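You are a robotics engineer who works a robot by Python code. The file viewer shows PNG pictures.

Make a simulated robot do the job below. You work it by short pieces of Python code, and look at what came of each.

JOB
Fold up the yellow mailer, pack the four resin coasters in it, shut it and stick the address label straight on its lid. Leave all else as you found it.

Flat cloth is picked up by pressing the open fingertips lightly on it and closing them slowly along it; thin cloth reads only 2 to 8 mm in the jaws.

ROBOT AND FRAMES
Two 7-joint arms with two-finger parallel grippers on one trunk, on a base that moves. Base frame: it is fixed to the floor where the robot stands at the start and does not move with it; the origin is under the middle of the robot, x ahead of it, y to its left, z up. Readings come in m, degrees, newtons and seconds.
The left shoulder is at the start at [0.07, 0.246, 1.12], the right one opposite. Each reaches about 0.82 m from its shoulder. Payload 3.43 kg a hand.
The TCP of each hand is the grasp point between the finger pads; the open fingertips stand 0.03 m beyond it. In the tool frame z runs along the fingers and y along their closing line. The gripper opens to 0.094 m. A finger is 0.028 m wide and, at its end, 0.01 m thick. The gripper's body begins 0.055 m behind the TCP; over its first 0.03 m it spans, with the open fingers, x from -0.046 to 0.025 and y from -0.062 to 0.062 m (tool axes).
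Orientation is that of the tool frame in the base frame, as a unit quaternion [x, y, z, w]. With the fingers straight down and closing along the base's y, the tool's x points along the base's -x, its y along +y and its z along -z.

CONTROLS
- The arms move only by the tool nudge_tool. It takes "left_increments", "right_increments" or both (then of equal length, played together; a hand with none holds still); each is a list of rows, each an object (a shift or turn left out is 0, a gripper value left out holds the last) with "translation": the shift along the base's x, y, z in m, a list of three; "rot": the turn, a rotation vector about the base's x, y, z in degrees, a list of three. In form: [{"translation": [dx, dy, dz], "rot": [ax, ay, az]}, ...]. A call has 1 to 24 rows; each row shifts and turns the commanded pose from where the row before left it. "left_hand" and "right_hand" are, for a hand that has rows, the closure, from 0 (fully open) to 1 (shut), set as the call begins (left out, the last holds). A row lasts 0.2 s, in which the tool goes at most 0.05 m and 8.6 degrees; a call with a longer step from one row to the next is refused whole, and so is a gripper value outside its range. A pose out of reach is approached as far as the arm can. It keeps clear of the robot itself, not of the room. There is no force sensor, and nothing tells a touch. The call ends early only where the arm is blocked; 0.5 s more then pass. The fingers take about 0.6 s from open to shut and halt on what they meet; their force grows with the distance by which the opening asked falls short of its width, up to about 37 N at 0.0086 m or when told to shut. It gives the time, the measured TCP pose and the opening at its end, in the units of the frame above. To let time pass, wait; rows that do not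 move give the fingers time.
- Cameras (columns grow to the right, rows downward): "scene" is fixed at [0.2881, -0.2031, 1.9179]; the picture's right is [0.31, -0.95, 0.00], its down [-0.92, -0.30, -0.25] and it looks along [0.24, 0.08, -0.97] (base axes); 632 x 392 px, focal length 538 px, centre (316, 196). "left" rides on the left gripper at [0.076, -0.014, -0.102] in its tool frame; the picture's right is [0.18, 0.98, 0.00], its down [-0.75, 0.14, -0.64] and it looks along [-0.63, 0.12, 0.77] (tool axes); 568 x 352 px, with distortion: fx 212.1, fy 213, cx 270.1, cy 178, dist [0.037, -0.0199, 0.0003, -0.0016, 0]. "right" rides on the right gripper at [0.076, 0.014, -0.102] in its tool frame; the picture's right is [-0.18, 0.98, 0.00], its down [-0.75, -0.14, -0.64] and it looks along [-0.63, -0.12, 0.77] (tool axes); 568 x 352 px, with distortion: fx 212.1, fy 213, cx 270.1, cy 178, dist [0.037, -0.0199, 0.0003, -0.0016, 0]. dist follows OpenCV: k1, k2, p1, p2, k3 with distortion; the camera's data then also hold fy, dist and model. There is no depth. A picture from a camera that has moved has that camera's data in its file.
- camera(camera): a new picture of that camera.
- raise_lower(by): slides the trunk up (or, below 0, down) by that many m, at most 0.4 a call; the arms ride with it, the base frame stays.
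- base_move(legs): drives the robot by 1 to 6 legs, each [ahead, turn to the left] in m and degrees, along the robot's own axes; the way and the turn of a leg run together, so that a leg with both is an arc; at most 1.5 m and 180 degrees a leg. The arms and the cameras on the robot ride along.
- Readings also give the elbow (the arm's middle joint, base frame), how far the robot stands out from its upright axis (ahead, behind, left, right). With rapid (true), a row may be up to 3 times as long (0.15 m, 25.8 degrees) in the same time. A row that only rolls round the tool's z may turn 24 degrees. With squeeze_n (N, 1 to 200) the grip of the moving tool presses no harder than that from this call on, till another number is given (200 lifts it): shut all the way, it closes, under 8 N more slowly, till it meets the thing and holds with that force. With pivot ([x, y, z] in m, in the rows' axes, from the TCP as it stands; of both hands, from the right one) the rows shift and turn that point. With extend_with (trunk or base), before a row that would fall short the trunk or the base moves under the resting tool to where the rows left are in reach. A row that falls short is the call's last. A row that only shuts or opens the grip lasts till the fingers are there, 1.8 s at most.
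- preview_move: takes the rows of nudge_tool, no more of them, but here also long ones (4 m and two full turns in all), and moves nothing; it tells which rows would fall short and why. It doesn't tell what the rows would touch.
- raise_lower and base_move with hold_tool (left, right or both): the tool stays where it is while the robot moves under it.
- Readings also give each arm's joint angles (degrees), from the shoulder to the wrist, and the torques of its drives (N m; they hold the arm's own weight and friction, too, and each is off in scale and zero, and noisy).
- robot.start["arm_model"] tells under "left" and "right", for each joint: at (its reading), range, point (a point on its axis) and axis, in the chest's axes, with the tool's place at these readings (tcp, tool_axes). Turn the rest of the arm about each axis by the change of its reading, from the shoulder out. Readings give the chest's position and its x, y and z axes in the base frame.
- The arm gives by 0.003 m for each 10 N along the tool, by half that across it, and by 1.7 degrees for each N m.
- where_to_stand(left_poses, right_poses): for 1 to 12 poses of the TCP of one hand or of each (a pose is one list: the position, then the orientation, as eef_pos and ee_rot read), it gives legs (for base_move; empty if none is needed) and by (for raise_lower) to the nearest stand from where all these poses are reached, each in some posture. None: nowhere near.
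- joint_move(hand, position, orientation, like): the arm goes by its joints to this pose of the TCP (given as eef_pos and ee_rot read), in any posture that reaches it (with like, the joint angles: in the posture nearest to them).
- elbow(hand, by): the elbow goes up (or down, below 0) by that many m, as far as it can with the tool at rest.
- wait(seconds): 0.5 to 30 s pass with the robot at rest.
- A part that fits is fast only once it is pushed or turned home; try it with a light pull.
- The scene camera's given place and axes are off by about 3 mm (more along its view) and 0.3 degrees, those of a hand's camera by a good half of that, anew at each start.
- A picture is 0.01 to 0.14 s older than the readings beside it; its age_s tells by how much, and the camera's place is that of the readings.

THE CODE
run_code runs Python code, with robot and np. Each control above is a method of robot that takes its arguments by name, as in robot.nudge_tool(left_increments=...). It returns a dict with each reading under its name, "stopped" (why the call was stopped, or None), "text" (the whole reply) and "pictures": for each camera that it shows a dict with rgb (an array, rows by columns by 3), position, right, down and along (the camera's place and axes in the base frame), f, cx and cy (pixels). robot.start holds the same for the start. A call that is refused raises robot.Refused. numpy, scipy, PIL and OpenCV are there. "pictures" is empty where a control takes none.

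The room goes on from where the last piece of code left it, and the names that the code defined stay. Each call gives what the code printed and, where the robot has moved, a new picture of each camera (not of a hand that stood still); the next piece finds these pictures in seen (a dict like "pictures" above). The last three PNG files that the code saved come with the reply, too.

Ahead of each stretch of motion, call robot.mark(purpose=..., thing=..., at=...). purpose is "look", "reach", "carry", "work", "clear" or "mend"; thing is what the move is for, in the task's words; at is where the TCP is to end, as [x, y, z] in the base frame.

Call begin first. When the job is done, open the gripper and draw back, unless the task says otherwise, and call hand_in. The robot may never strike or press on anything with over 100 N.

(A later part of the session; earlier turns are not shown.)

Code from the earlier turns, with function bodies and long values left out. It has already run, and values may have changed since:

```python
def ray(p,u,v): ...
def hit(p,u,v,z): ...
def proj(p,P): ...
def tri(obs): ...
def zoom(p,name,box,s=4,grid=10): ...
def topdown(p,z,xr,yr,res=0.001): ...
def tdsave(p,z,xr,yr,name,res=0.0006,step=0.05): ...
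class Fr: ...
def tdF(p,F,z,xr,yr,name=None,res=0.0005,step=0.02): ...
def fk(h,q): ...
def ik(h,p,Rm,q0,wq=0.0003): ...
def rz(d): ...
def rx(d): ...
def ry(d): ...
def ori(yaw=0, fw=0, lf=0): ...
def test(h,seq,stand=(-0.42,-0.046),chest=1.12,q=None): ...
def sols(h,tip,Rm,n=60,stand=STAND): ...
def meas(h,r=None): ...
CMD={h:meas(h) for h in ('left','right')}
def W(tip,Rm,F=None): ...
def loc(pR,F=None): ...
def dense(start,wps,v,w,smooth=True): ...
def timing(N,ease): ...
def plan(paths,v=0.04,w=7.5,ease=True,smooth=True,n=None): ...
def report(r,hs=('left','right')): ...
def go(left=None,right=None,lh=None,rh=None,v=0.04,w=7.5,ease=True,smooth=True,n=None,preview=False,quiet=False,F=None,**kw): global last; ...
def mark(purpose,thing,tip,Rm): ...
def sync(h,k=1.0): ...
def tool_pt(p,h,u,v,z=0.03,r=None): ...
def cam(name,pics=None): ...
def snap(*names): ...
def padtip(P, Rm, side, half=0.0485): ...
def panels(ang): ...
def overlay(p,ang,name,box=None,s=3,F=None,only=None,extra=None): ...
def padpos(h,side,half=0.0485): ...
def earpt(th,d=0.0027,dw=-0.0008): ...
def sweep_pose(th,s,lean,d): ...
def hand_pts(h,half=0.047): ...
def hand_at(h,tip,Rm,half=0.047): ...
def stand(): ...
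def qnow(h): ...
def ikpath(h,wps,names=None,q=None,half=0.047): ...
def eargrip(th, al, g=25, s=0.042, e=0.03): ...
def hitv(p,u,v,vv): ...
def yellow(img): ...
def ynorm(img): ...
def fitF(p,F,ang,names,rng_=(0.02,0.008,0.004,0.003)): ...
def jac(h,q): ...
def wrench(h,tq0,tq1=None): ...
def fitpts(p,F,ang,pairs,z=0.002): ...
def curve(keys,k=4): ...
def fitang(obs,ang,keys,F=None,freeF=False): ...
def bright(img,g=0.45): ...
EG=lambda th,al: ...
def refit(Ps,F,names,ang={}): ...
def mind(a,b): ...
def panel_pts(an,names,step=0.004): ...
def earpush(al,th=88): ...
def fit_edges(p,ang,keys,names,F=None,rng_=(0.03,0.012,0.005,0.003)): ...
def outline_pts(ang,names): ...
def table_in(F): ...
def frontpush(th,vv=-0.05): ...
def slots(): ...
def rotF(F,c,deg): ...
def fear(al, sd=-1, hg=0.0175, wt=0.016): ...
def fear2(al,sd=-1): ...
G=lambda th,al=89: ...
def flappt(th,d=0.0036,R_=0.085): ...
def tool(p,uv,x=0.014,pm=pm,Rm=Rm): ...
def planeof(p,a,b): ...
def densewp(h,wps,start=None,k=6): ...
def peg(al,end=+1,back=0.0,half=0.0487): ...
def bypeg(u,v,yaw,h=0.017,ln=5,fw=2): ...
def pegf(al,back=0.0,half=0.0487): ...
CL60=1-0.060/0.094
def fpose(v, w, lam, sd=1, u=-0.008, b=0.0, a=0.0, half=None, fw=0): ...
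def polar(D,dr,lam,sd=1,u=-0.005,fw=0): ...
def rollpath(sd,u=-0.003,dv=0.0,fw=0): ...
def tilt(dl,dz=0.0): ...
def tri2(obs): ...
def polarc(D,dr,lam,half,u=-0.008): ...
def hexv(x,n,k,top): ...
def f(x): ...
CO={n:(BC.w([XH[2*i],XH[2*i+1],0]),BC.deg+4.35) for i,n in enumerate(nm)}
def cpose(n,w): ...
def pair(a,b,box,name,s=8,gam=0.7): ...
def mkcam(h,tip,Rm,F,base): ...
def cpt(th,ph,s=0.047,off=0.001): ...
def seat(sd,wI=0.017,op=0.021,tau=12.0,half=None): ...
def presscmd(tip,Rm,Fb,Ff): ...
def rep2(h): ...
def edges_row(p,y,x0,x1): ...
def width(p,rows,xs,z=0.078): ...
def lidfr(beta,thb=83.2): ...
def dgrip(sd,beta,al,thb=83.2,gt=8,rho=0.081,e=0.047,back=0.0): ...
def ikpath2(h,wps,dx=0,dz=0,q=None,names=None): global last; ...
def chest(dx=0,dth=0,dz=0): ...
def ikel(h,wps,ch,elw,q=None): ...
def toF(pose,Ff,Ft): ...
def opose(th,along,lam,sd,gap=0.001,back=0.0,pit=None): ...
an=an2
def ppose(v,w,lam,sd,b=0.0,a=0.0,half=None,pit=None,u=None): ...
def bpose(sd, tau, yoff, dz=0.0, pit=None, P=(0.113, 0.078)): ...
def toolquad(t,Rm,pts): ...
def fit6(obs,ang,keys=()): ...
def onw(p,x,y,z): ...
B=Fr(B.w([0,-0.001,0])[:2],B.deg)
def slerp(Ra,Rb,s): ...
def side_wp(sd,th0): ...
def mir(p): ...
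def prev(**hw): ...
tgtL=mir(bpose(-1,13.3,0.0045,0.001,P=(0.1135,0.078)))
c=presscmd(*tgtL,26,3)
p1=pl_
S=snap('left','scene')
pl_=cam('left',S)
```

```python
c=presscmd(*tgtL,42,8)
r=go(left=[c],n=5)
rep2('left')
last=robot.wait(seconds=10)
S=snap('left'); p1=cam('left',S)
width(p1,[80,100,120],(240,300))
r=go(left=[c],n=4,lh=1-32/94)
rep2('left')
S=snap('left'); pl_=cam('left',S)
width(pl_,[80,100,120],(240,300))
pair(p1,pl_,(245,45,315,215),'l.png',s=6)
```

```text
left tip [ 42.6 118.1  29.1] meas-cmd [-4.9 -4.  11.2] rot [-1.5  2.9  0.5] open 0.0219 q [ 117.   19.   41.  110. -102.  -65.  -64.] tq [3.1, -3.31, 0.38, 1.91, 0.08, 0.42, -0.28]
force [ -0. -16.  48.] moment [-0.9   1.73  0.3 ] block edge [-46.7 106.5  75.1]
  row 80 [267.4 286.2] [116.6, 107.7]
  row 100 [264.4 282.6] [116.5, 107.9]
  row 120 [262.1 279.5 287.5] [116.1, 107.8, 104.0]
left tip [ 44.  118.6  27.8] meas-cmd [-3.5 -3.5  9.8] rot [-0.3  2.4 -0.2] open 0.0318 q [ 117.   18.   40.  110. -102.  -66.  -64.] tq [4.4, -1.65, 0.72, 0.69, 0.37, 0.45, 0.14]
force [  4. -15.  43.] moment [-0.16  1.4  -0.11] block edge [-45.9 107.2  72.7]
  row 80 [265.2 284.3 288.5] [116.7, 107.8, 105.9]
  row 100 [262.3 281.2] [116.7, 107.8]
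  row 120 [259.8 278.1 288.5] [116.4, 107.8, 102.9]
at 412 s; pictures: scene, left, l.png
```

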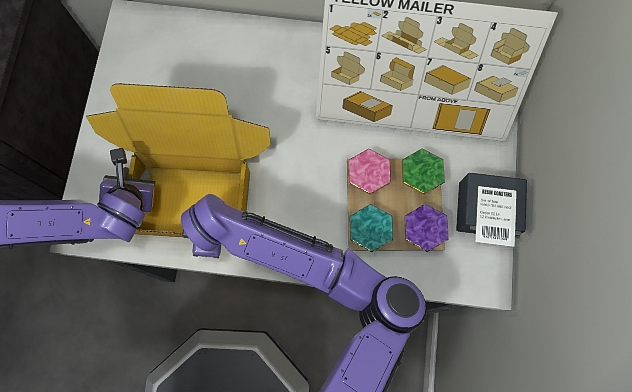

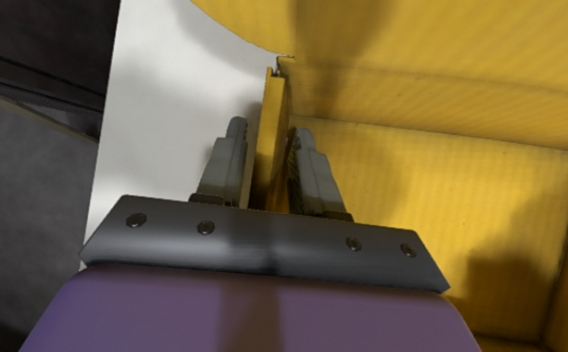

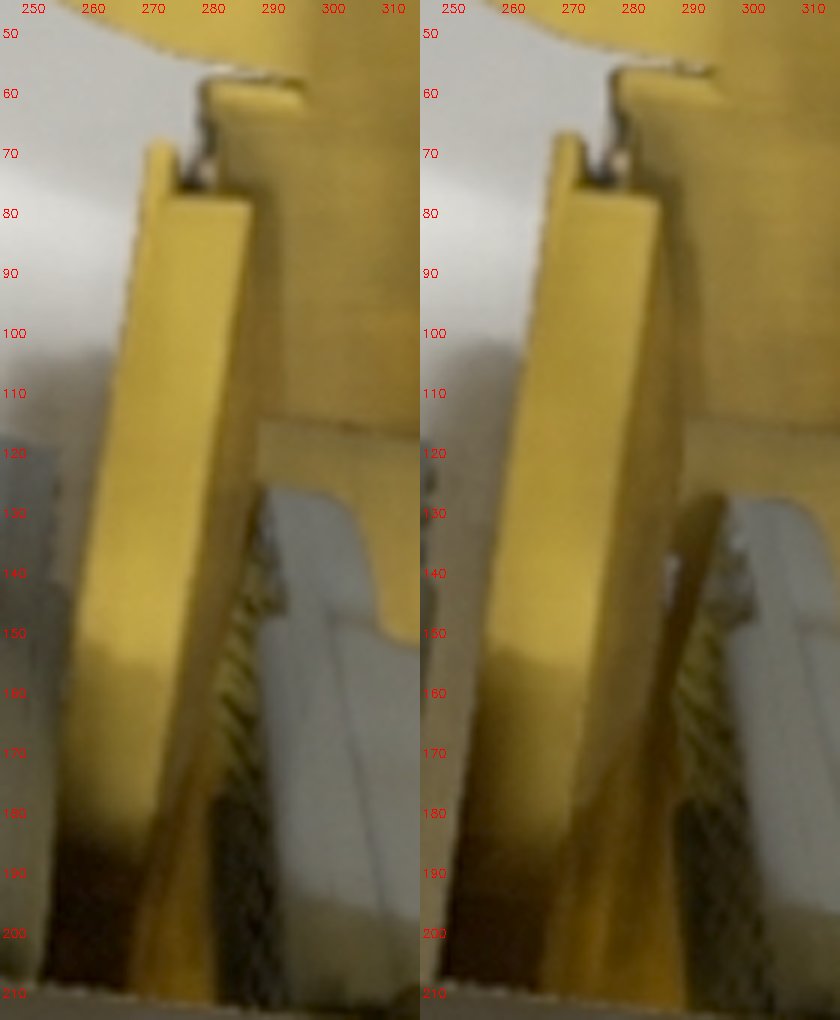

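```python
upL=mir(bpose(-1,13.3,0.0045,0.006,P=(0.1125,0.078)))
mark('clear','left side wall of the yellow mailer',*upL)
r=go(left=[upL],n=10)
rep2('left'); rep2('right')
S=snap('left'); p1=cam('left',S)
width(p1,[80,100,120],(240,300))
last=robot.wait(seconds=8)
S=snap('left','right','scene'); pl_=cam('left',S); pr=cam('right',S); ps=cam('scene',S)
width(pl_,[80,100,120],(240,300))
pair(p1,pl_,(245,45,315,215),'l.png',s=6)
an.update(sideL=90,inL=180)
overlay(ps,an,'s.png',box=(80,70,290,260),s=5,extra=slots())
overlay(pr,an,'r.png',box=(0,0,320,230),s=3,only=['none'])
```

```text
left tip [ 41.8 116.5  35. ] meas-cmd [-0.2 -3.2  1.1] rot [ 0.1  0.  -0.3] open 0.0318 q [119.  19.  41. 110. -97. -65. -68.] tq [14.65, 0.72, 6.92, -3.15, -0.44, -0.51, -0.08]
force [  2. -20.   3.] moment [ 0.06  0.01 -0.2 ] block edge [-45.8 105.4  84.1]
force [-11.  -1.   7.] moment [ 0.06 -0.17  0.07] block edge [-81.8 -24.2 129.7]
  row 80 [266.2 284.  289.7] [117.0, 108.3, 105.5]
  row 100 [281.2] [108.1]
  row 120 [261.1 278.1 290.6] [116.8, 108.2, 102.0]
  row 80 [266.4 284.3 289.7] [116.9, 108.1, 105.5]
  row 100 [281.3] [108.1]
  row 120 [261.3 278.3] [116.7, 108.1]
at 422 s; pictures: scene, left, l.png, s.png, r.png
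```

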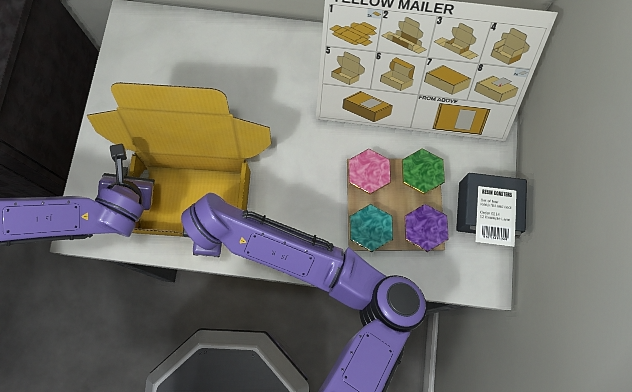

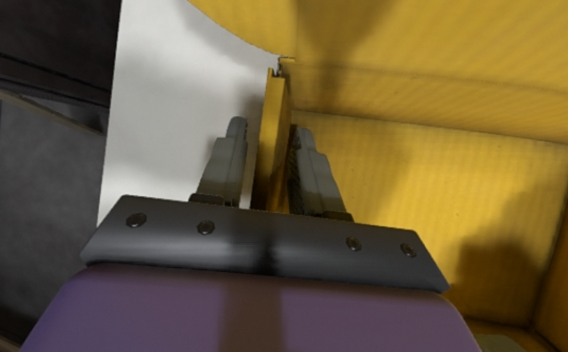

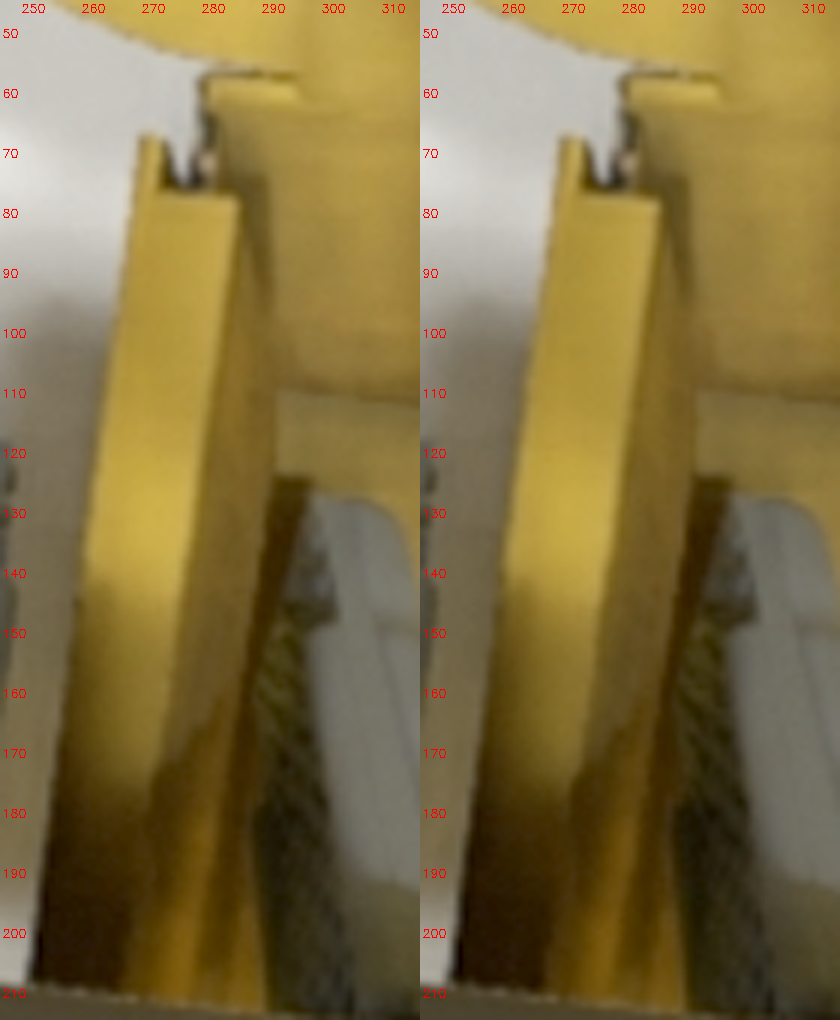

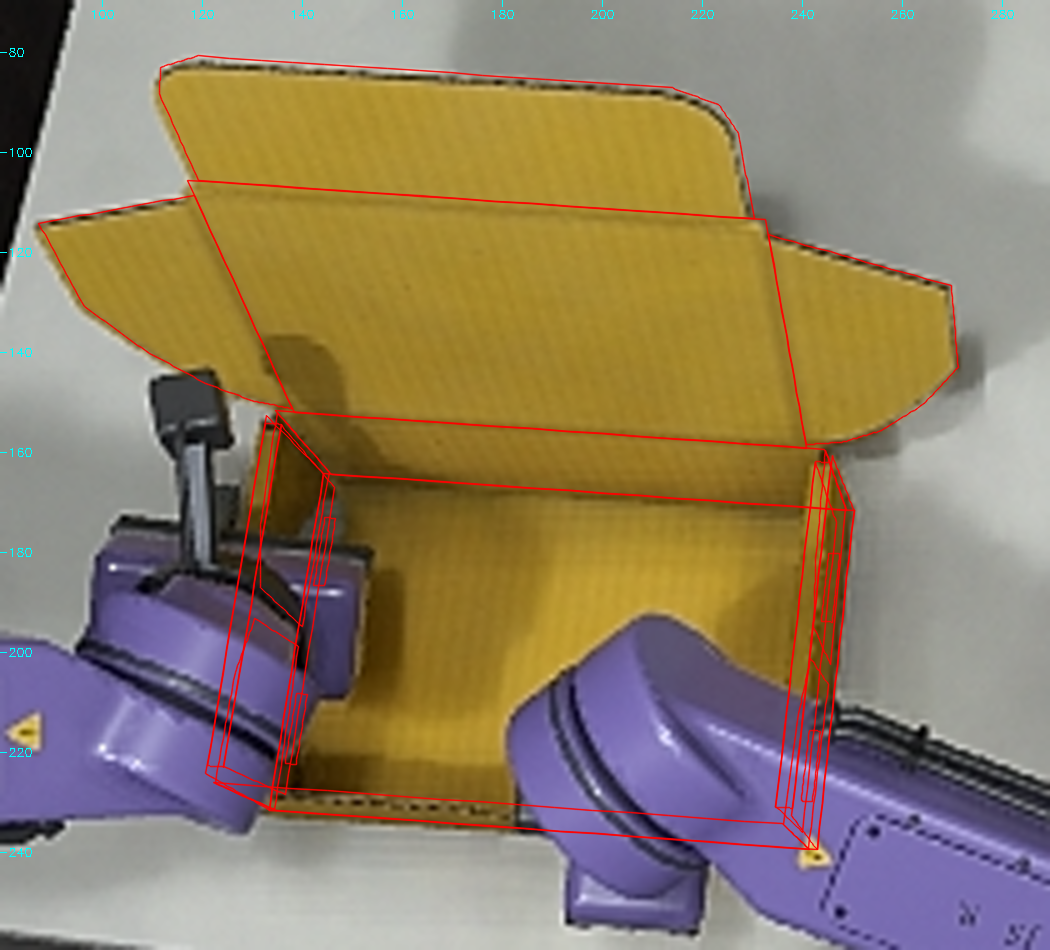

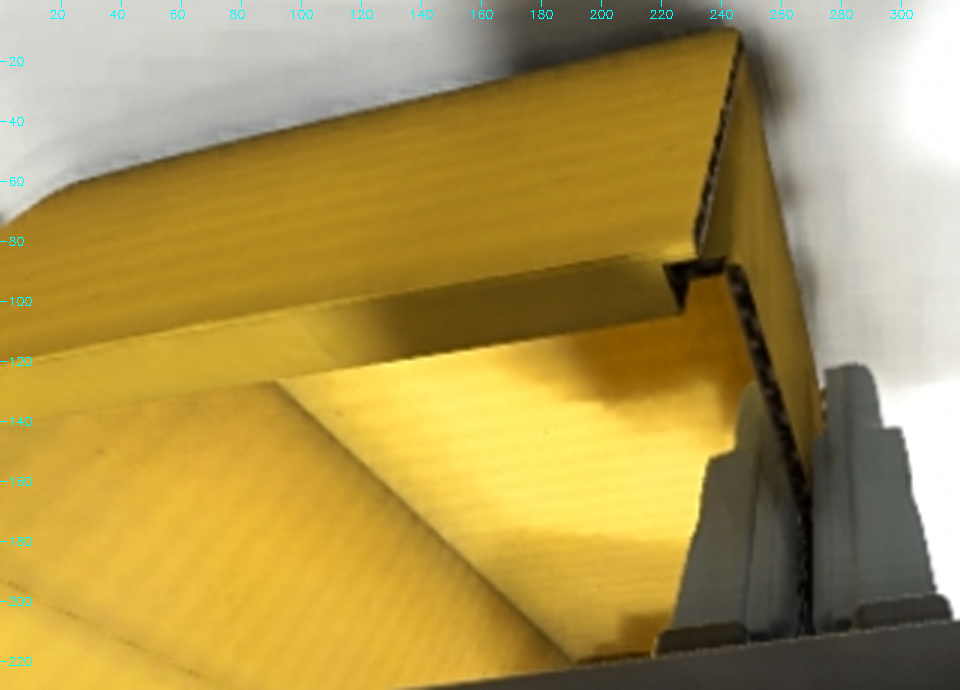

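```python
an.update(back=88.3,front=88.0)
for n in ['teal','purple','pink','green']:
    t,Rm=cpose(n,0.0413); print(n,(t*1000).round(1),'yaw',round(180+CO[n][1]-B.deg,1))
lidp=panel_pts(an,['lid','dustL','dustR','tuck']); wl=panel_pts(an,['front','back','inL','inR','stripL','stripR'])
for yw in (150,135,120,105,90):
    print(yw,[ (round(float(mind(lidp,hand_at('right',np.array([0.0,0,w]),ori(yw),0.049))),3),round(float(mind(wl,hand_at('right',np.array([0.0,0,w]),ori(yw),0.049))),3)) for w in (0.003,0.05,0.11)])
print(lidfr(105.5,88.3))
for b in (105.5,100,96):
    print('beta',b)
    for sd_,h in ((1,'left'),(-1,'right')):
        t,Rm=dgrip(sd_,b,0,thb=88.3)
        p,Rw=W(t,Rm); c,Rc=chest(); 
        sh=c+Rc@np.array([0.07,0.246*sd_,0]); wr=p-0.19*Rw[:,2]
        print(h,(t*1000).round(0),'wrist dist',round(np.linalg.norm(wr-sh),3))
ex={}
for n in ['teal','purple','pink','green']:
    t,Rm=cpose(n,0.0484); ex[n]=np.array([t+Rm@np.array([0.049*np.cos(a),0.049*np.sin(a),0]) for a in np.radians(np.arange(0,360,60))])
overlay(ps,an,'s.png',box=(330,130,540,270),s=5,only=list(ex),extra=ex)
zoom(ps,'c.png',(315,0,560,145),s=5,grid=0)
```

```text
teal [ -37.5 -379.6   41.3] yaw 184.3
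purple [ -29.1 -490.7   41.3] yaw 184.3
pink [  82.6 -370.6   41.3] yaw 184.3
green [  90.5 -482.    41.3] yaw 184.3
150 [(0.006, 0.014), (0.019, 0.031), (0.034, 0.049)]
135 [(0.018, 0.012), (0.02, 0.02), (0.033, 0.042)]
120 [(0.014, 0.011), (0.012, 0.012), (0.027, 0.039)]
105 [(0.012, 0.008), (0.009, 0.009), (0.024, 0.038)]
90 [(0.013, 0.009), (0.01, 0.01), (0.025, 0.038)]
(array([0.0768, 0.    , 0.076 ]), array([0.2672, 0.    , 0.9636]), array([-0.9636,  0.    ,  0.2672]))
beta 105.5
left [ 98. 152. 154.] wrist dist 0.609
right [  98. -152.  154.] wrist dist 0.601
beta 100
left [ 91. 152. 156.] wrist dist 0.582
right [  91. -152.  156.] wrist dist 0.574
beta 96
left [ 85. 152. 157.] wrist dist 0.562
right [  85. -152.  157.] wrist dist 0.554
at 422 s; pictures: s.png, c.png
```

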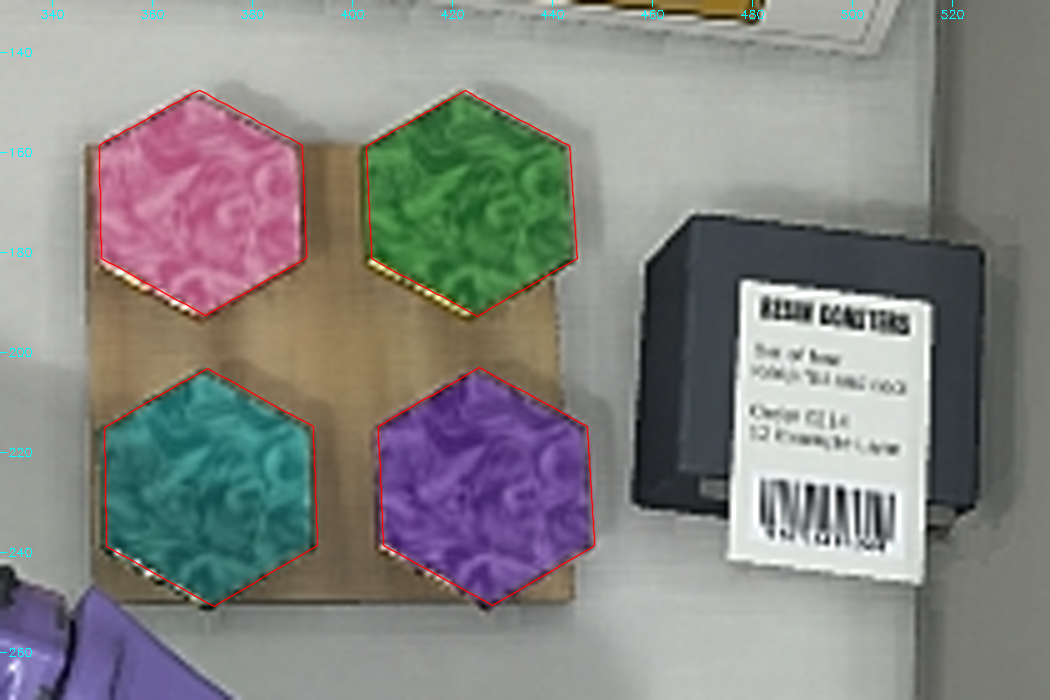

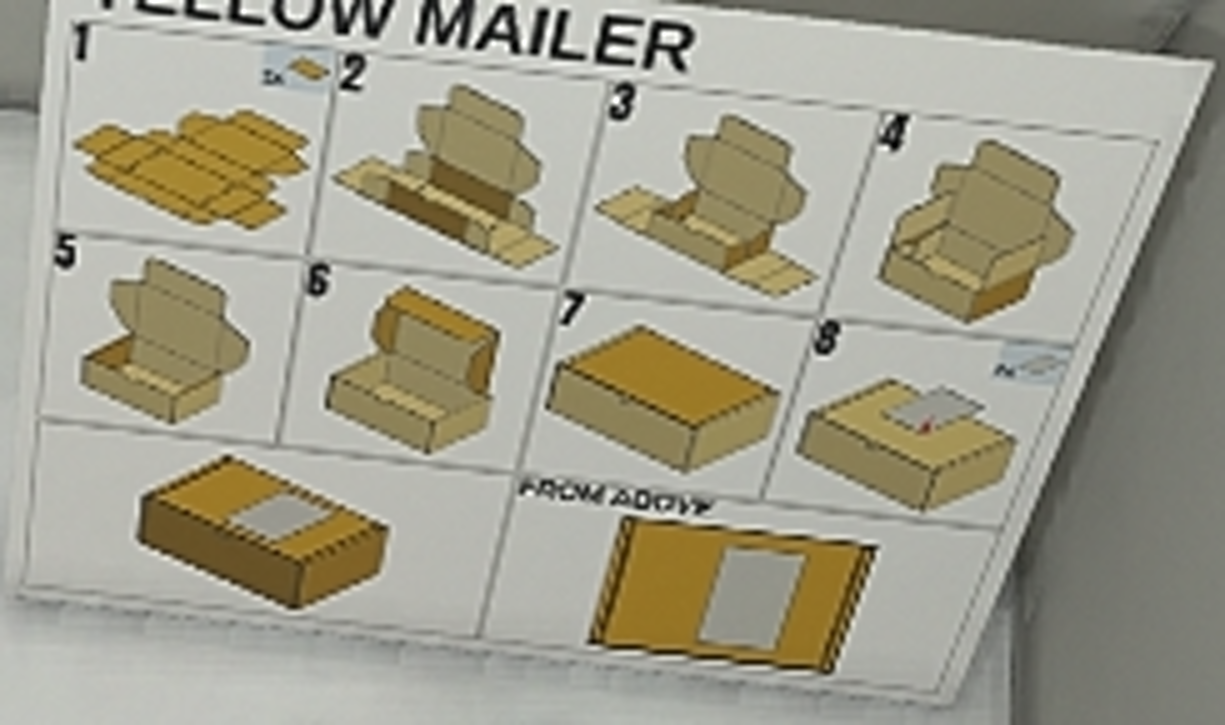

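```python
THB=88.3
tl,Rl=loc(CMD['left']); tr,Rr_=loc(CMD['right'])
gL=dgrip(1,98,0,thb=THB)
wpL=[(tl+[0,0,0.035],Rl),(tl+[-0.002,0.002,0.075],slerp(Rl,gL[1],0.06)),(np.array([0.040,0.165,0.14]),slerp(Rl,gL[1],0.5)),(np.array([0.068,0.203,0.156]),slerp(Rl,gL[1],0.9)),(gL[0]+[0,0.04,0],gL[1]),gL]
def cp(n,w): 
    t,Rm=cpose(n,w); return t,rz(-60)@Rm
g=cp('teal',0.039)
wpR=[(tr+[0,-0.007,0.035],Rr_),(tr+[0,-0.016,0.078],Rr_),(np.array([-0.062,-0.17,0.125]),slerp(Rr_,g[1],0.4)),(g[0]+[-0.004,0.03,0.07],g[1]),(g[0]+[0,0,0.035],g[1]),g]
ikpath('left',wpL,half=0.03); ikpath('right',wpR,half=0.049)
def clr(h,wps,P,half,k=3): return [round(float(mind(P,hand_at(h,t,Rm,half))),3) for t,Rm in densewp(h,wps,k=k)]
print('L lid',clr('left',wpL,lidp,0.03)); print('L walls',clr('left',wpL,wl,0.03))
print('R lid',clr('right',wpR,lidp,0.049)); print('R walls',clr('right',wpR,wl,0.049))
prev(left=wpL,right=wpR)
pl0=(np.array([0,0,0.0016]),ori(130))
for n in ['purple','pink','green']: ikpath('right',[cp(n,0.039)],half=0.049)
ikpath('right',[pl0],half=0.049)
print(mind(hand_at('left',*gL,0.03),hand_at('right',pl0[0]+[0,0,0.1],pl0[1],0.049)))
```

```text
0 [123.  21.  43. 111. -92. -67. -72.] err 0.0 elbow [-0.21  0.31  0.45] wrist [-0.078  0.077  0.248] low [0.03  0.083 0.052]
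1 [128.  22.  45. 110. -81. -70. -74.] err 0.0 elbow [-0.22  0.32  0.47] wrist [-0.07   0.075  0.294] low [0.032 0.083 0.094]
2 [128.  25.  46.  94. -45. -82. -61.] err 0.0 elbow [-0.23  0.33  0.47] wrist [0.009 0.123 0.354] low [0.058 0.127 0.135]
3 [122.  27.  45.  71. -18. -95. -45.] err 0.0 elbow [-0.21  0.34  0.44] wrist [0.091 0.216 0.374] low [0.109 0.211 0.151]
4 [117.  23.  46.  60. -11. -99. -40.] err 0.0 elbow [-0.2   0.32  0.43] wrist [0.118 0.223 0.372] low [0.127 0.206 0.149]
5 [117.  19.  47.  59. -10. -98. -37.] err 0.0 elbow [-0.19  0.3   0.43] wrist [0.118 0.183 0.372] low [0.127 0.166 0.149]
0 [ 63.  36. 111. 114.  37. 110. 128.] err 0.0 elbow [-0.2  -0.41  0.22] wrist [-0.085 -0.103  0.28 ] low [-0.134 -0.071  0.06 ]
1 [ 68.  37. 113. 115.  41. 115. 127.] err 0.0 elbow [-0.2  -0.42  0.24] wrist [-0.085 -0.112  0.323] low [-0.134 -0.08   0.103]
2 [ 73.  52. 113. 117.  48. 118. 100.] err 0.0 elbow [-0.24 -0.48  0.27] wrist [-0.064 -0.198  0.343] low [-0.116 -0.198  0.121]
3 [ 75.  73. 108. 111.  48. 117.  56.] err 0.0 elbow [-0.32 -0.54  0.3 ] wrist [-0.042 -0.35   0.329] low [-0.09  -0.366  0.109]
4 [ 71.  76. 107. 109.  50. 110.  54.] err 0.0 elbow [-0.33 -0.54  0.3 ] wrist [-0.038 -0.38   0.294] low [-0.086 -0.396  0.074]
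5 [ 67.  75. 106. 108.  50. 104.  57.] err 0.0 elbow [-0.33 -0.54  0.29] wrist [-0.038 -0.38   0.259] low [-0.086 -0.396  0.039]
L lid [0.036, 0.029, 0.024, 0.023, 0.026, 0.029, 0.024, 0.019, 0.017, 0.006, 0.001, 0.013, 0.013, 0.015, 0.02, 0.016, 0.016, 0.015]
L walls [0.014, 0.017, 0.017, 0.017, 0.018, 0.025, 0.033, 0.046, 0.06, 0.071, 0.088, 0.106, 0.107, 0.108, 0.106, 0.099, 0.093, 0.088]
R lid [0.087, 0.086, 0.087, 0.091, 0.094, 0.098, 0.094, 0.091, 0.088, 0.095, 0.118, 0.157, 0.164, 0.169, 0.174, 0.173, 0.173, 0.173]
R walls [0.035, 0.036, 0.036, 0.036, 0.037, 0.043, 0.037, 0.046, 0.059, 0.092, 0.14, 0.192, 0.2, 0.204, 0.208, 0.203, 0.2, 0.196]
every row is in reach
0 [ 63.  81. 111.  95.  54. 101.  40.] err 0.0 elbow [-0.36 -0.55  0.3 ] wrist [-0.029 -0.491  0.259] low [-0.077 -0.507  0.039]
0 [ 75.  52. 103.  75.  47. 107.  45.] err 0.0 elbow [-0.24 -0.48  0.27] wrist [ 0.083 -0.371  0.259] low [ 0.034 -0.387  0.039]
0 [ 75.  55. 105.  60.  48. 106.  28.] err 0.0 elbow [-0.24 -0.49  0.28] wrist [ 0.09  -0.482  0.259] low [ 0.042 -0.498  0.039]
0 [ 74.  12.  95.  78.  40. 107.  83.] err 0.0 elbow [-0.16 -0.3   0.24] wrist [0.    0.    0.222] low [-0.047 -0.021  0.002]
0.06144896481440375
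at 422 s; pictures: scene
```

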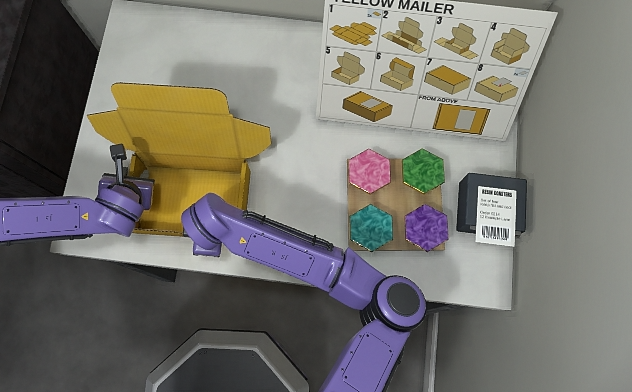

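```python
wpL=[(tl+[0,0,0.035],Rl),(tl+[-0.003,0.002,0.075],slerp(Rl,gL[1],0.06)),(np.array([0.028,0.175,0.135]),slerp(Rl,gL[1],0.45)),(np.array([0.052,0.218,0.152]),slerp(Rl,gL[1],0.85)),(gL[0]+[0.002,0.052,0],gL[1]),(gL[0]+[0.004,0,0],gL[1])]
cl=clr('left',wpL,lidp,0.03,k=5); print(cl)
if min(cl)>0.011:
    mark('reach','teal resin coaster',*g)
    r=go(left=[(tl,Rl)],right=[(tr,Rr_)],n=1,lh=1-46/94,rh=0.4,quiet=True)
    r=go(left=wpL,right=wpR,v=0.035,lh=CL60,rh=0.0)
    S=snap('left','right','scene'); pl_=cam('left',S); pr=cam('right',S); ps=cam('scene',S)
    overlay(ps,an,'s.png',box=(80,70,290,260),s=5,extra=slots())
    overlay(pr,an,'r.png',box=(120,60,440,240),s=3,only=list(ex),extra=ex)
```

```text
[0.039, 0.035, 0.031, 0.027, 0.024, 0.023, 0.024, 0.026, 0.028, 0.03, 0.029, 0.029, 0.028, 0.028, 0.028, 0.022, 0.018, 0.018, 0.016, 0.024, 0.023, 0.023, 0.023, 0.025, 0.029, 0.022, 0.019, 0.019, 0.02, 0.019]
left tip [ 92.3 150.6 155.7] meas-cmd [ 0.2 -1.6 -0.5] rot [-0.1 -0.1  0.1] open 0.0599 q [118.  16.  41.  58.  -5. -96. -40.] tq [18.15, 0.0, 5.64, -5.46, 0.04, -0.25, -0.05]
right tip [ -38.  -380.8   39.9] meas-cmd [-0.5 -1.1  0.9] rot [-0.   0.2  0.2] open 0.0936 q [ 71.  76. 101. 108.  52. 103.  58.] tq [10.72, 3.39, 8.95, 0.52, -0.01, 0.07, 0.04]
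at 428 s; pictures: scene, right, left, s.png, r.png
```

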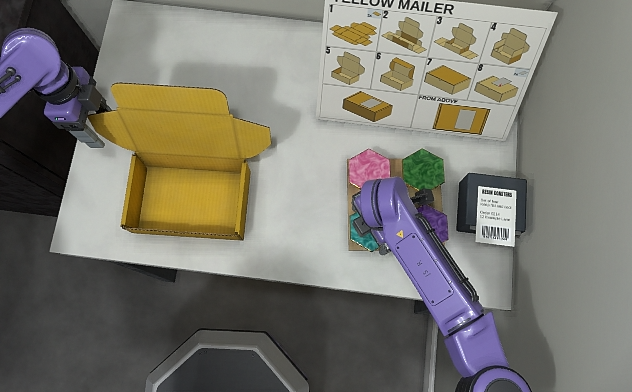

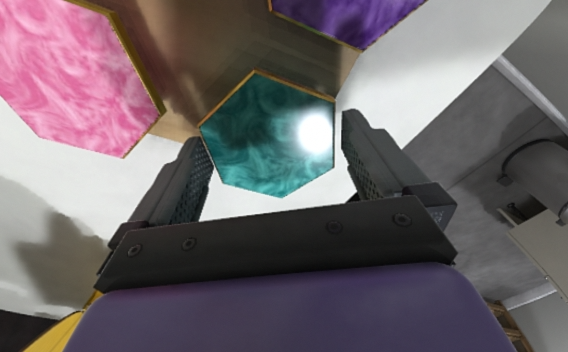

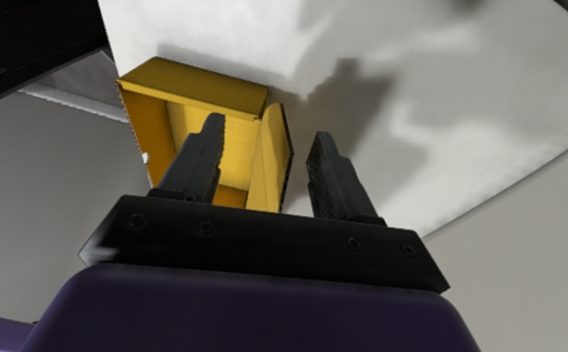

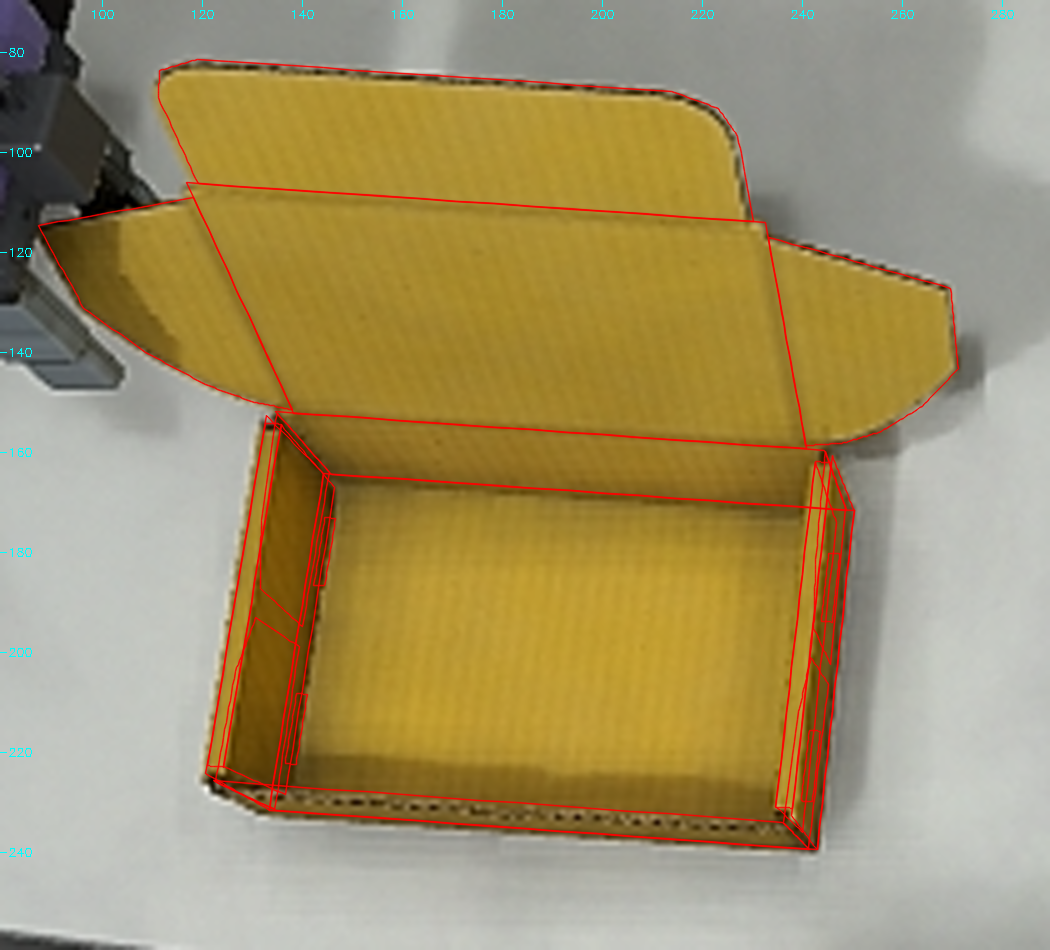

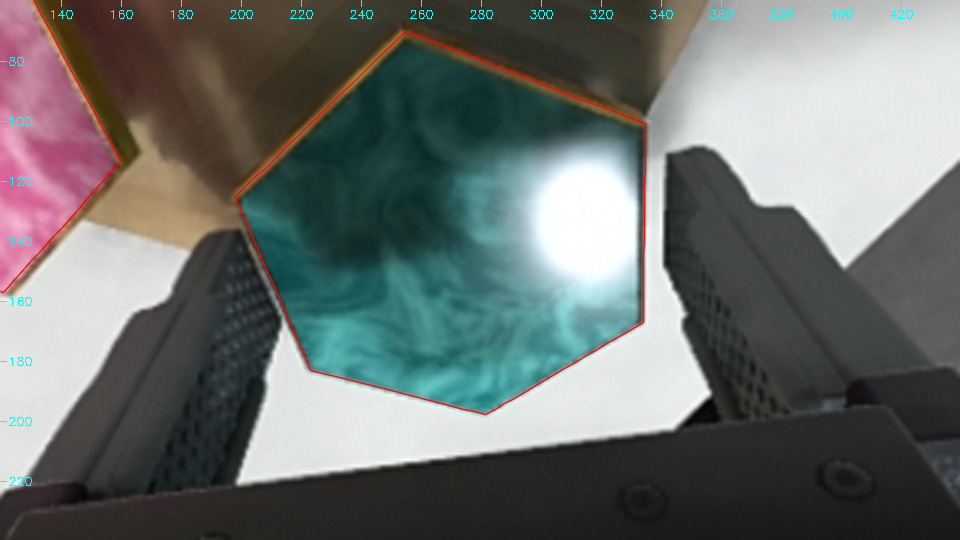

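```python
RP=ori(130)
def carry(n,wb):
    g=cp(n,0.039)
    mark('reach',n+' resin coaster',*g)
    r=go(right=[g],n=1,rh=1.0,squeeze_n=20,quiet=True)
    print(n,'opening',r['right_opening'])
    if not 0.076<r['right_opening']<0.089: return None
    e=(np.array([0,0,wb]),RP)
    mark('carry',n+' resin coaster',*e)
    a=g[0]; 
    wps=[(a+[0,0.003,0.03],g[1]),(np.array([a[0]*0.75,a[1]+0.07,0.10]),g[1]),(np.array([a[0]*0.1-0.004,-0.17,0.118]),RP),(np.array([-0.002,-0.04,0.11]),RP),(np.array([0,-0.004,0.075]),RP),(np.array([0,0,wb+0.02]),RP)]
    r=go(right=wps+[e],v=0.035)
    return r
r=carry('teal',0.0022)
rep2('right')
S=snap('right','scene'); pr=cam('right',S); ps=cam('scene',S)
def hexat(t,Rm): return np.array([t+Rm@np.array([0.049*np.cos(a),0.049*np.sin(a),0]) for a in np.radians(np.arange(0,360,60))])
overlay(pr,an,'r.png',s=2,only=['h','base'],extra={'h':hexat(np.array([0,0,0.010]),RP)})
```

```text
teal opening 0.0858
right tip [-2.1 -0.6  4.8] meas-cmd [-2.1 -0.6  2.6] rot [0.1 0.1 0.1] open 0.0858 q [ 71.  12.  98.  79.  36. 110.  81.] tq [15.74, -1.9, 7.91, 2.21, 0.12, 0.01, 0.04]
force [-14.  -4.   9.] moment [0.04 0.06 0.04] block edge [-31.6  34.5  94.9]
at 433 s; pictures: scene, right, r.png
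```

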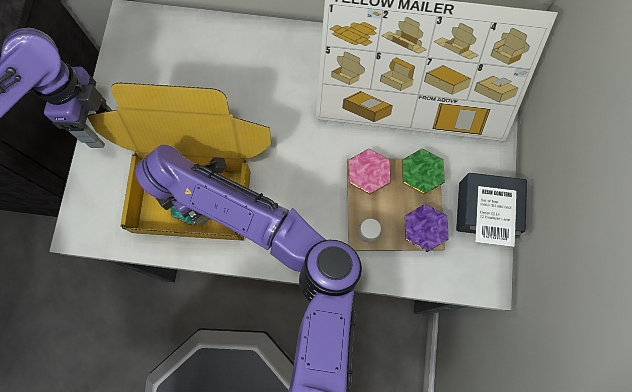

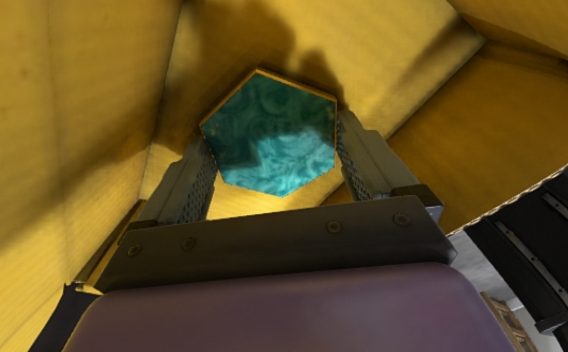

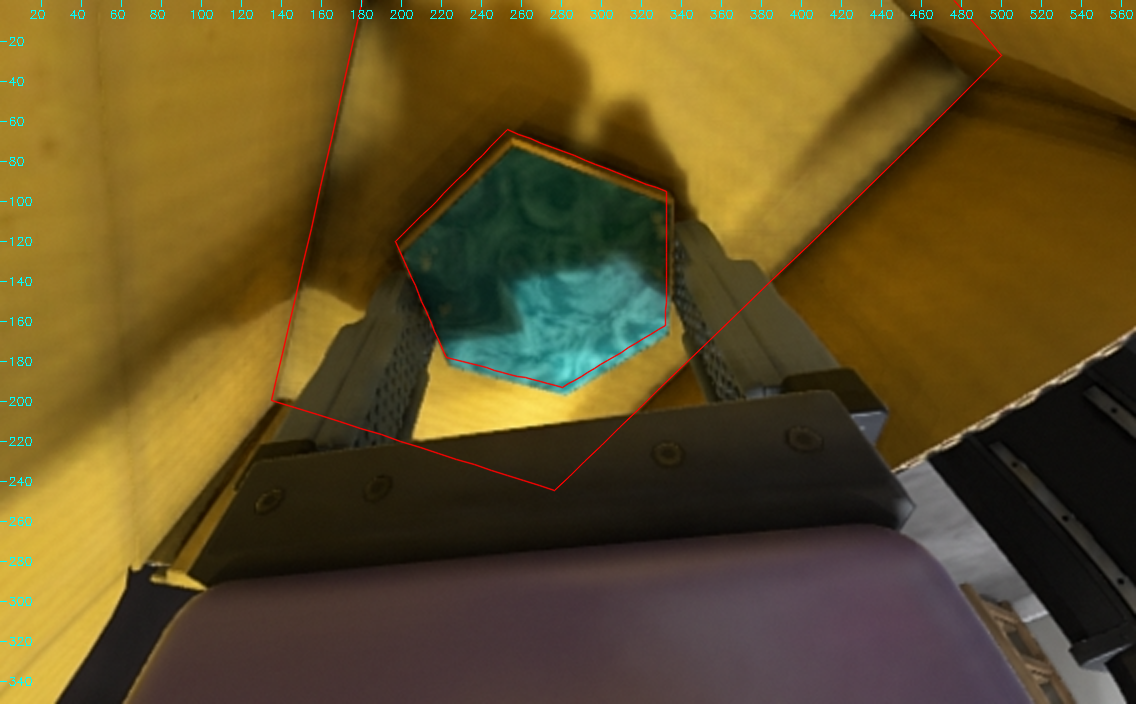

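```python
def release_to(n,wb):
    e=(np.array([0,0,wb]),RP)
    mark('clear','resin coaster',np.array([0,0,wb+0.03]),RP)
    go(right=[e],n=1,rh=0.0,quiet=True)
    g=cp(n,0.039); a=g[0]
    mark('reach',n+' resin coaster',*g)
    wps=[(np.array([0,0,wb+0.022]),RP),(np.array([0,-0.006,0.078]),RP),(np.array([-0.003,-0.045,0.11]),RP),(np.array([a[0]*0.1-0.004,-0.17,0.118]),RP),(np.array([a[0]*0.85,a[1]+0.05,0.10]),g[1]),(a+[0,0.002,0.04],g[1]),(a+[0,0,0.018],g[1]),g]
    return go(right=wps,v=0.035)
r=go(right=[(np.array([0,0,0.0002]),RP)],n=1)
r=release_to('pink',0.0002)
S=snap('right','scene'); pr=cam('right',S); ps=cam('scene',S)
overlay(pr,an,'r.png',box=(120,60,440,240),s=3,only=list(ex),extra=ex)
overlay(ps,an,'s.png',box=(80,70,290,260),s=5,only=['h','base'],extra={'h':hexat(np.array([0,0,0.010]),RP)})
```

```text
right tip [-1.9 -0.5  4.8] meas-cmd [-1.9 -0.5  4.6] rot [-0.1  0.2  0.3] open 0.0858 q [ 71.  12.  98.  79.  36. 110.  81.] tq [14.66, -1.72, 7.03, 1.68, -0.11, -0.24, 0.0]
right tip [  82.5 -371.5   39.3] meas-cmd [-0.1 -0.9  0.3] rot [-0.1  0.2 -0.1] open 0.0941 q [ 76.  53. 102.  76.  47. 107.  46.] tq [15.44, 2.58, 8.84, 1.17, -0.12, -0.06, 0.09]
at 437 s; pictures: scene, right, r.png, s.png
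```

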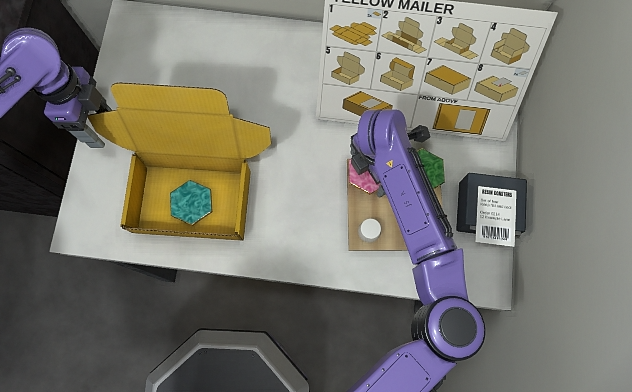

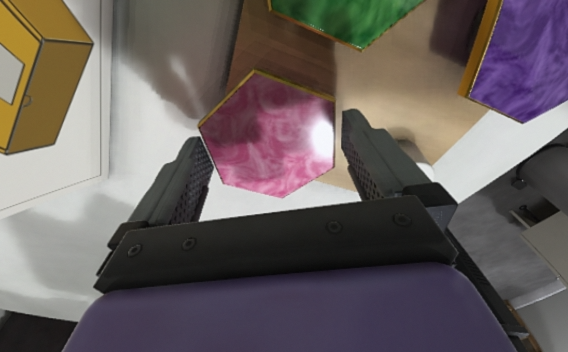

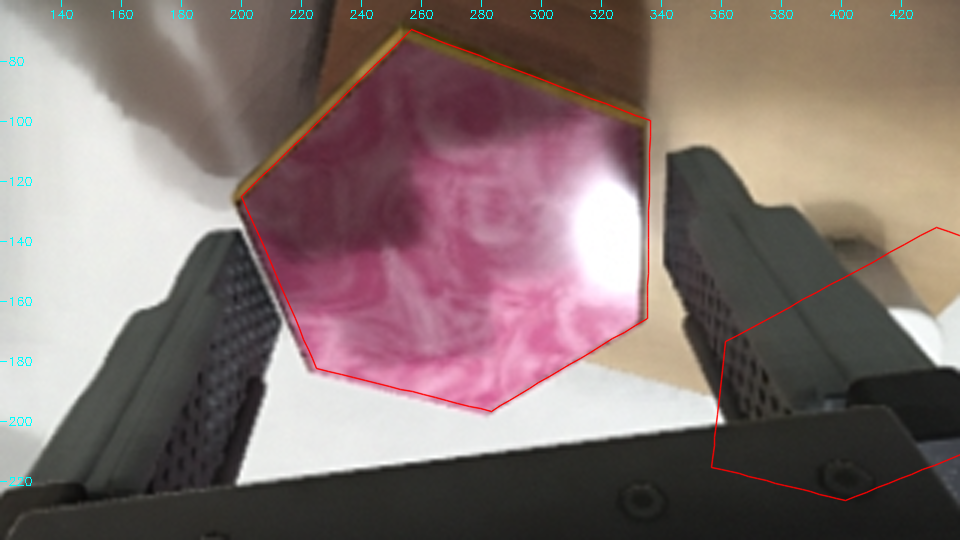

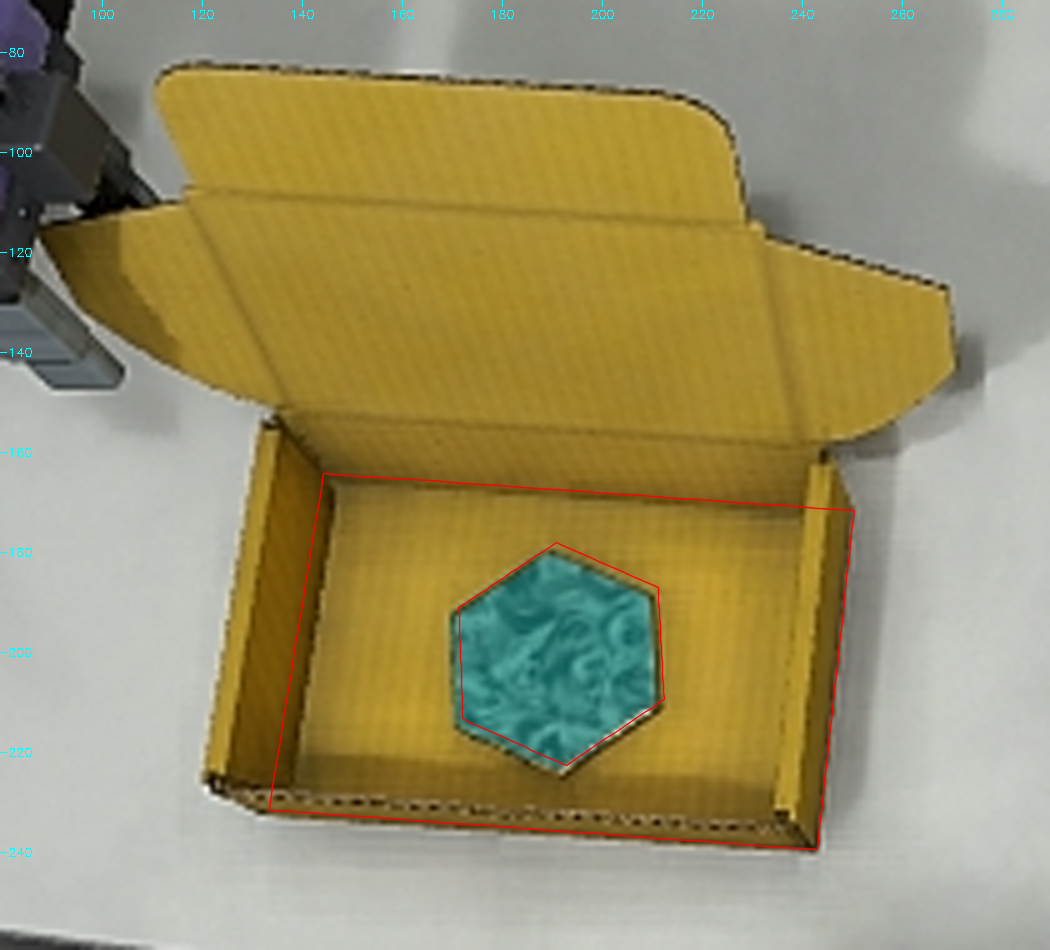

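```python
zoom(pr,'z.png',(440,0,540,130),s=7)
def hexw(n,w): t,Rm=cpose(n,w); return hexat(t,Rm)
overlay(pr,an,'z2.png',box=(440,0,540,130),s=7,only=['a','b','c'],extra={'a':hexw('purple',0.0484),'b':hexw('purple',0.0404),'c':hexw('purple',0.0324)})
```

```text
at 437 s; pictures: z.png, z2.png
```

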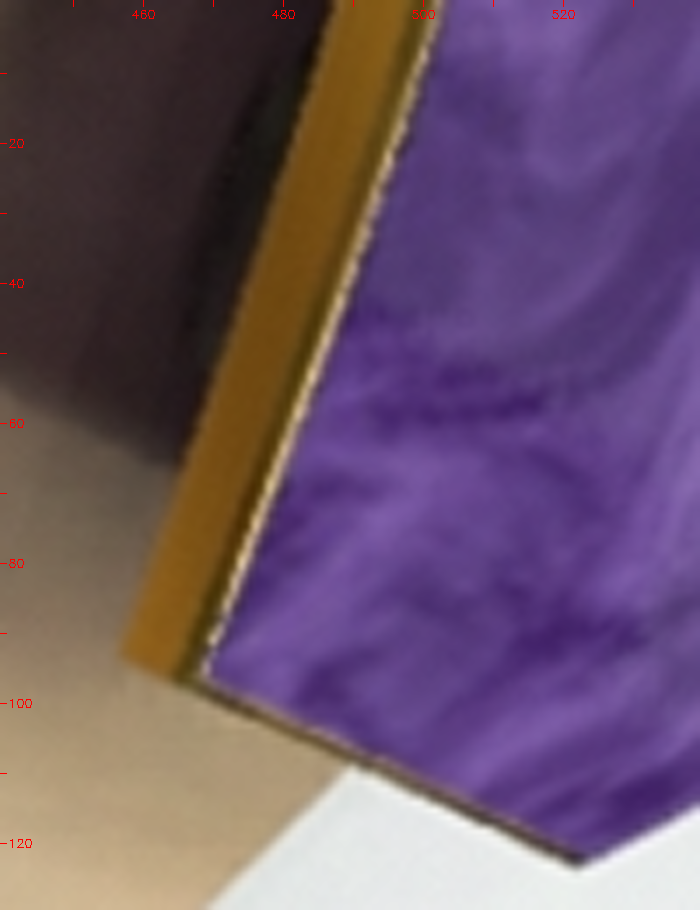

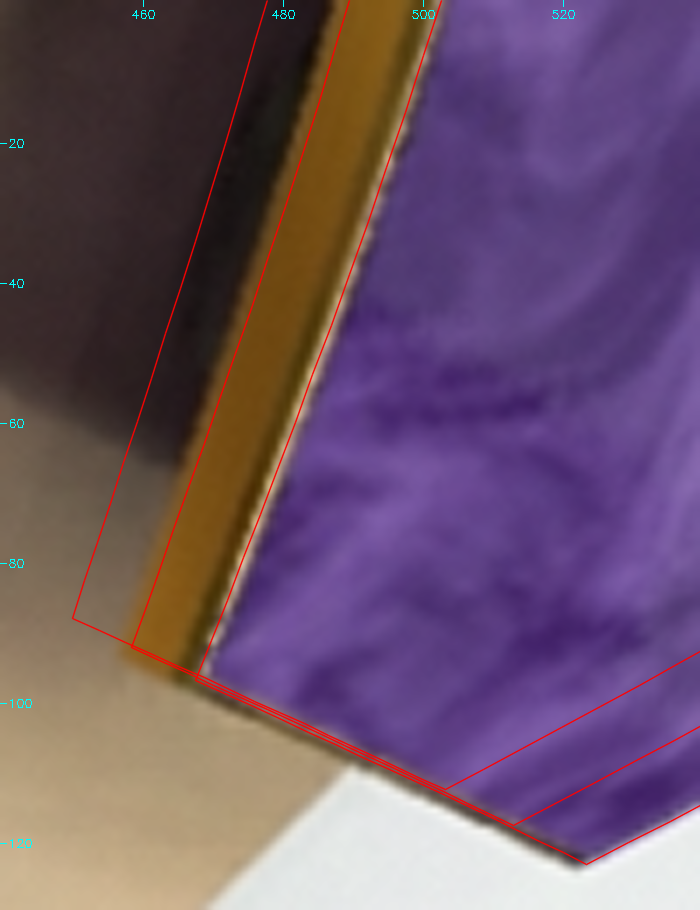

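```python
r=carry('pink',0.0108)
if r is not None:
    r=release_to('purple',0.0108)
S=snap('right','scene'); pr=cam('right',S); ps=cam('scene',S)
overlay(pr,an,'r.png',box=(120,60,440,240),s=3,only=list(ex),extra=ex)
overlay(ps,an,'s.png',box=(80,70,290,260),s=5,only=['base'])
```

```text
pink opening 0.0862
right tip [ 1.7 -1.2 14.1] meas-cmd [ 1.7 -1.2  3.3] rot [-0.1  0.2  0.3] open 0.0861 q [ 73.  12.  98.  79.  37. 111.  80.] tq [15.37, -2.0, 7.34, 2.01, 0.09, -0.06, 0.05]
right tip [ -30.3 -491.    39.2] meas-cmd [-1.2 -0.3  0.2] rot [0.1 0.2 0.3] open 0.0937 q [ 72.  82. 100.  96.  56.  99.  41.] tq [9.81, 4.37, 9.31, 0.4, -0.02, -0.02, 0.08]
at 447 s; pictures: scene, right, r.png, s.png
```

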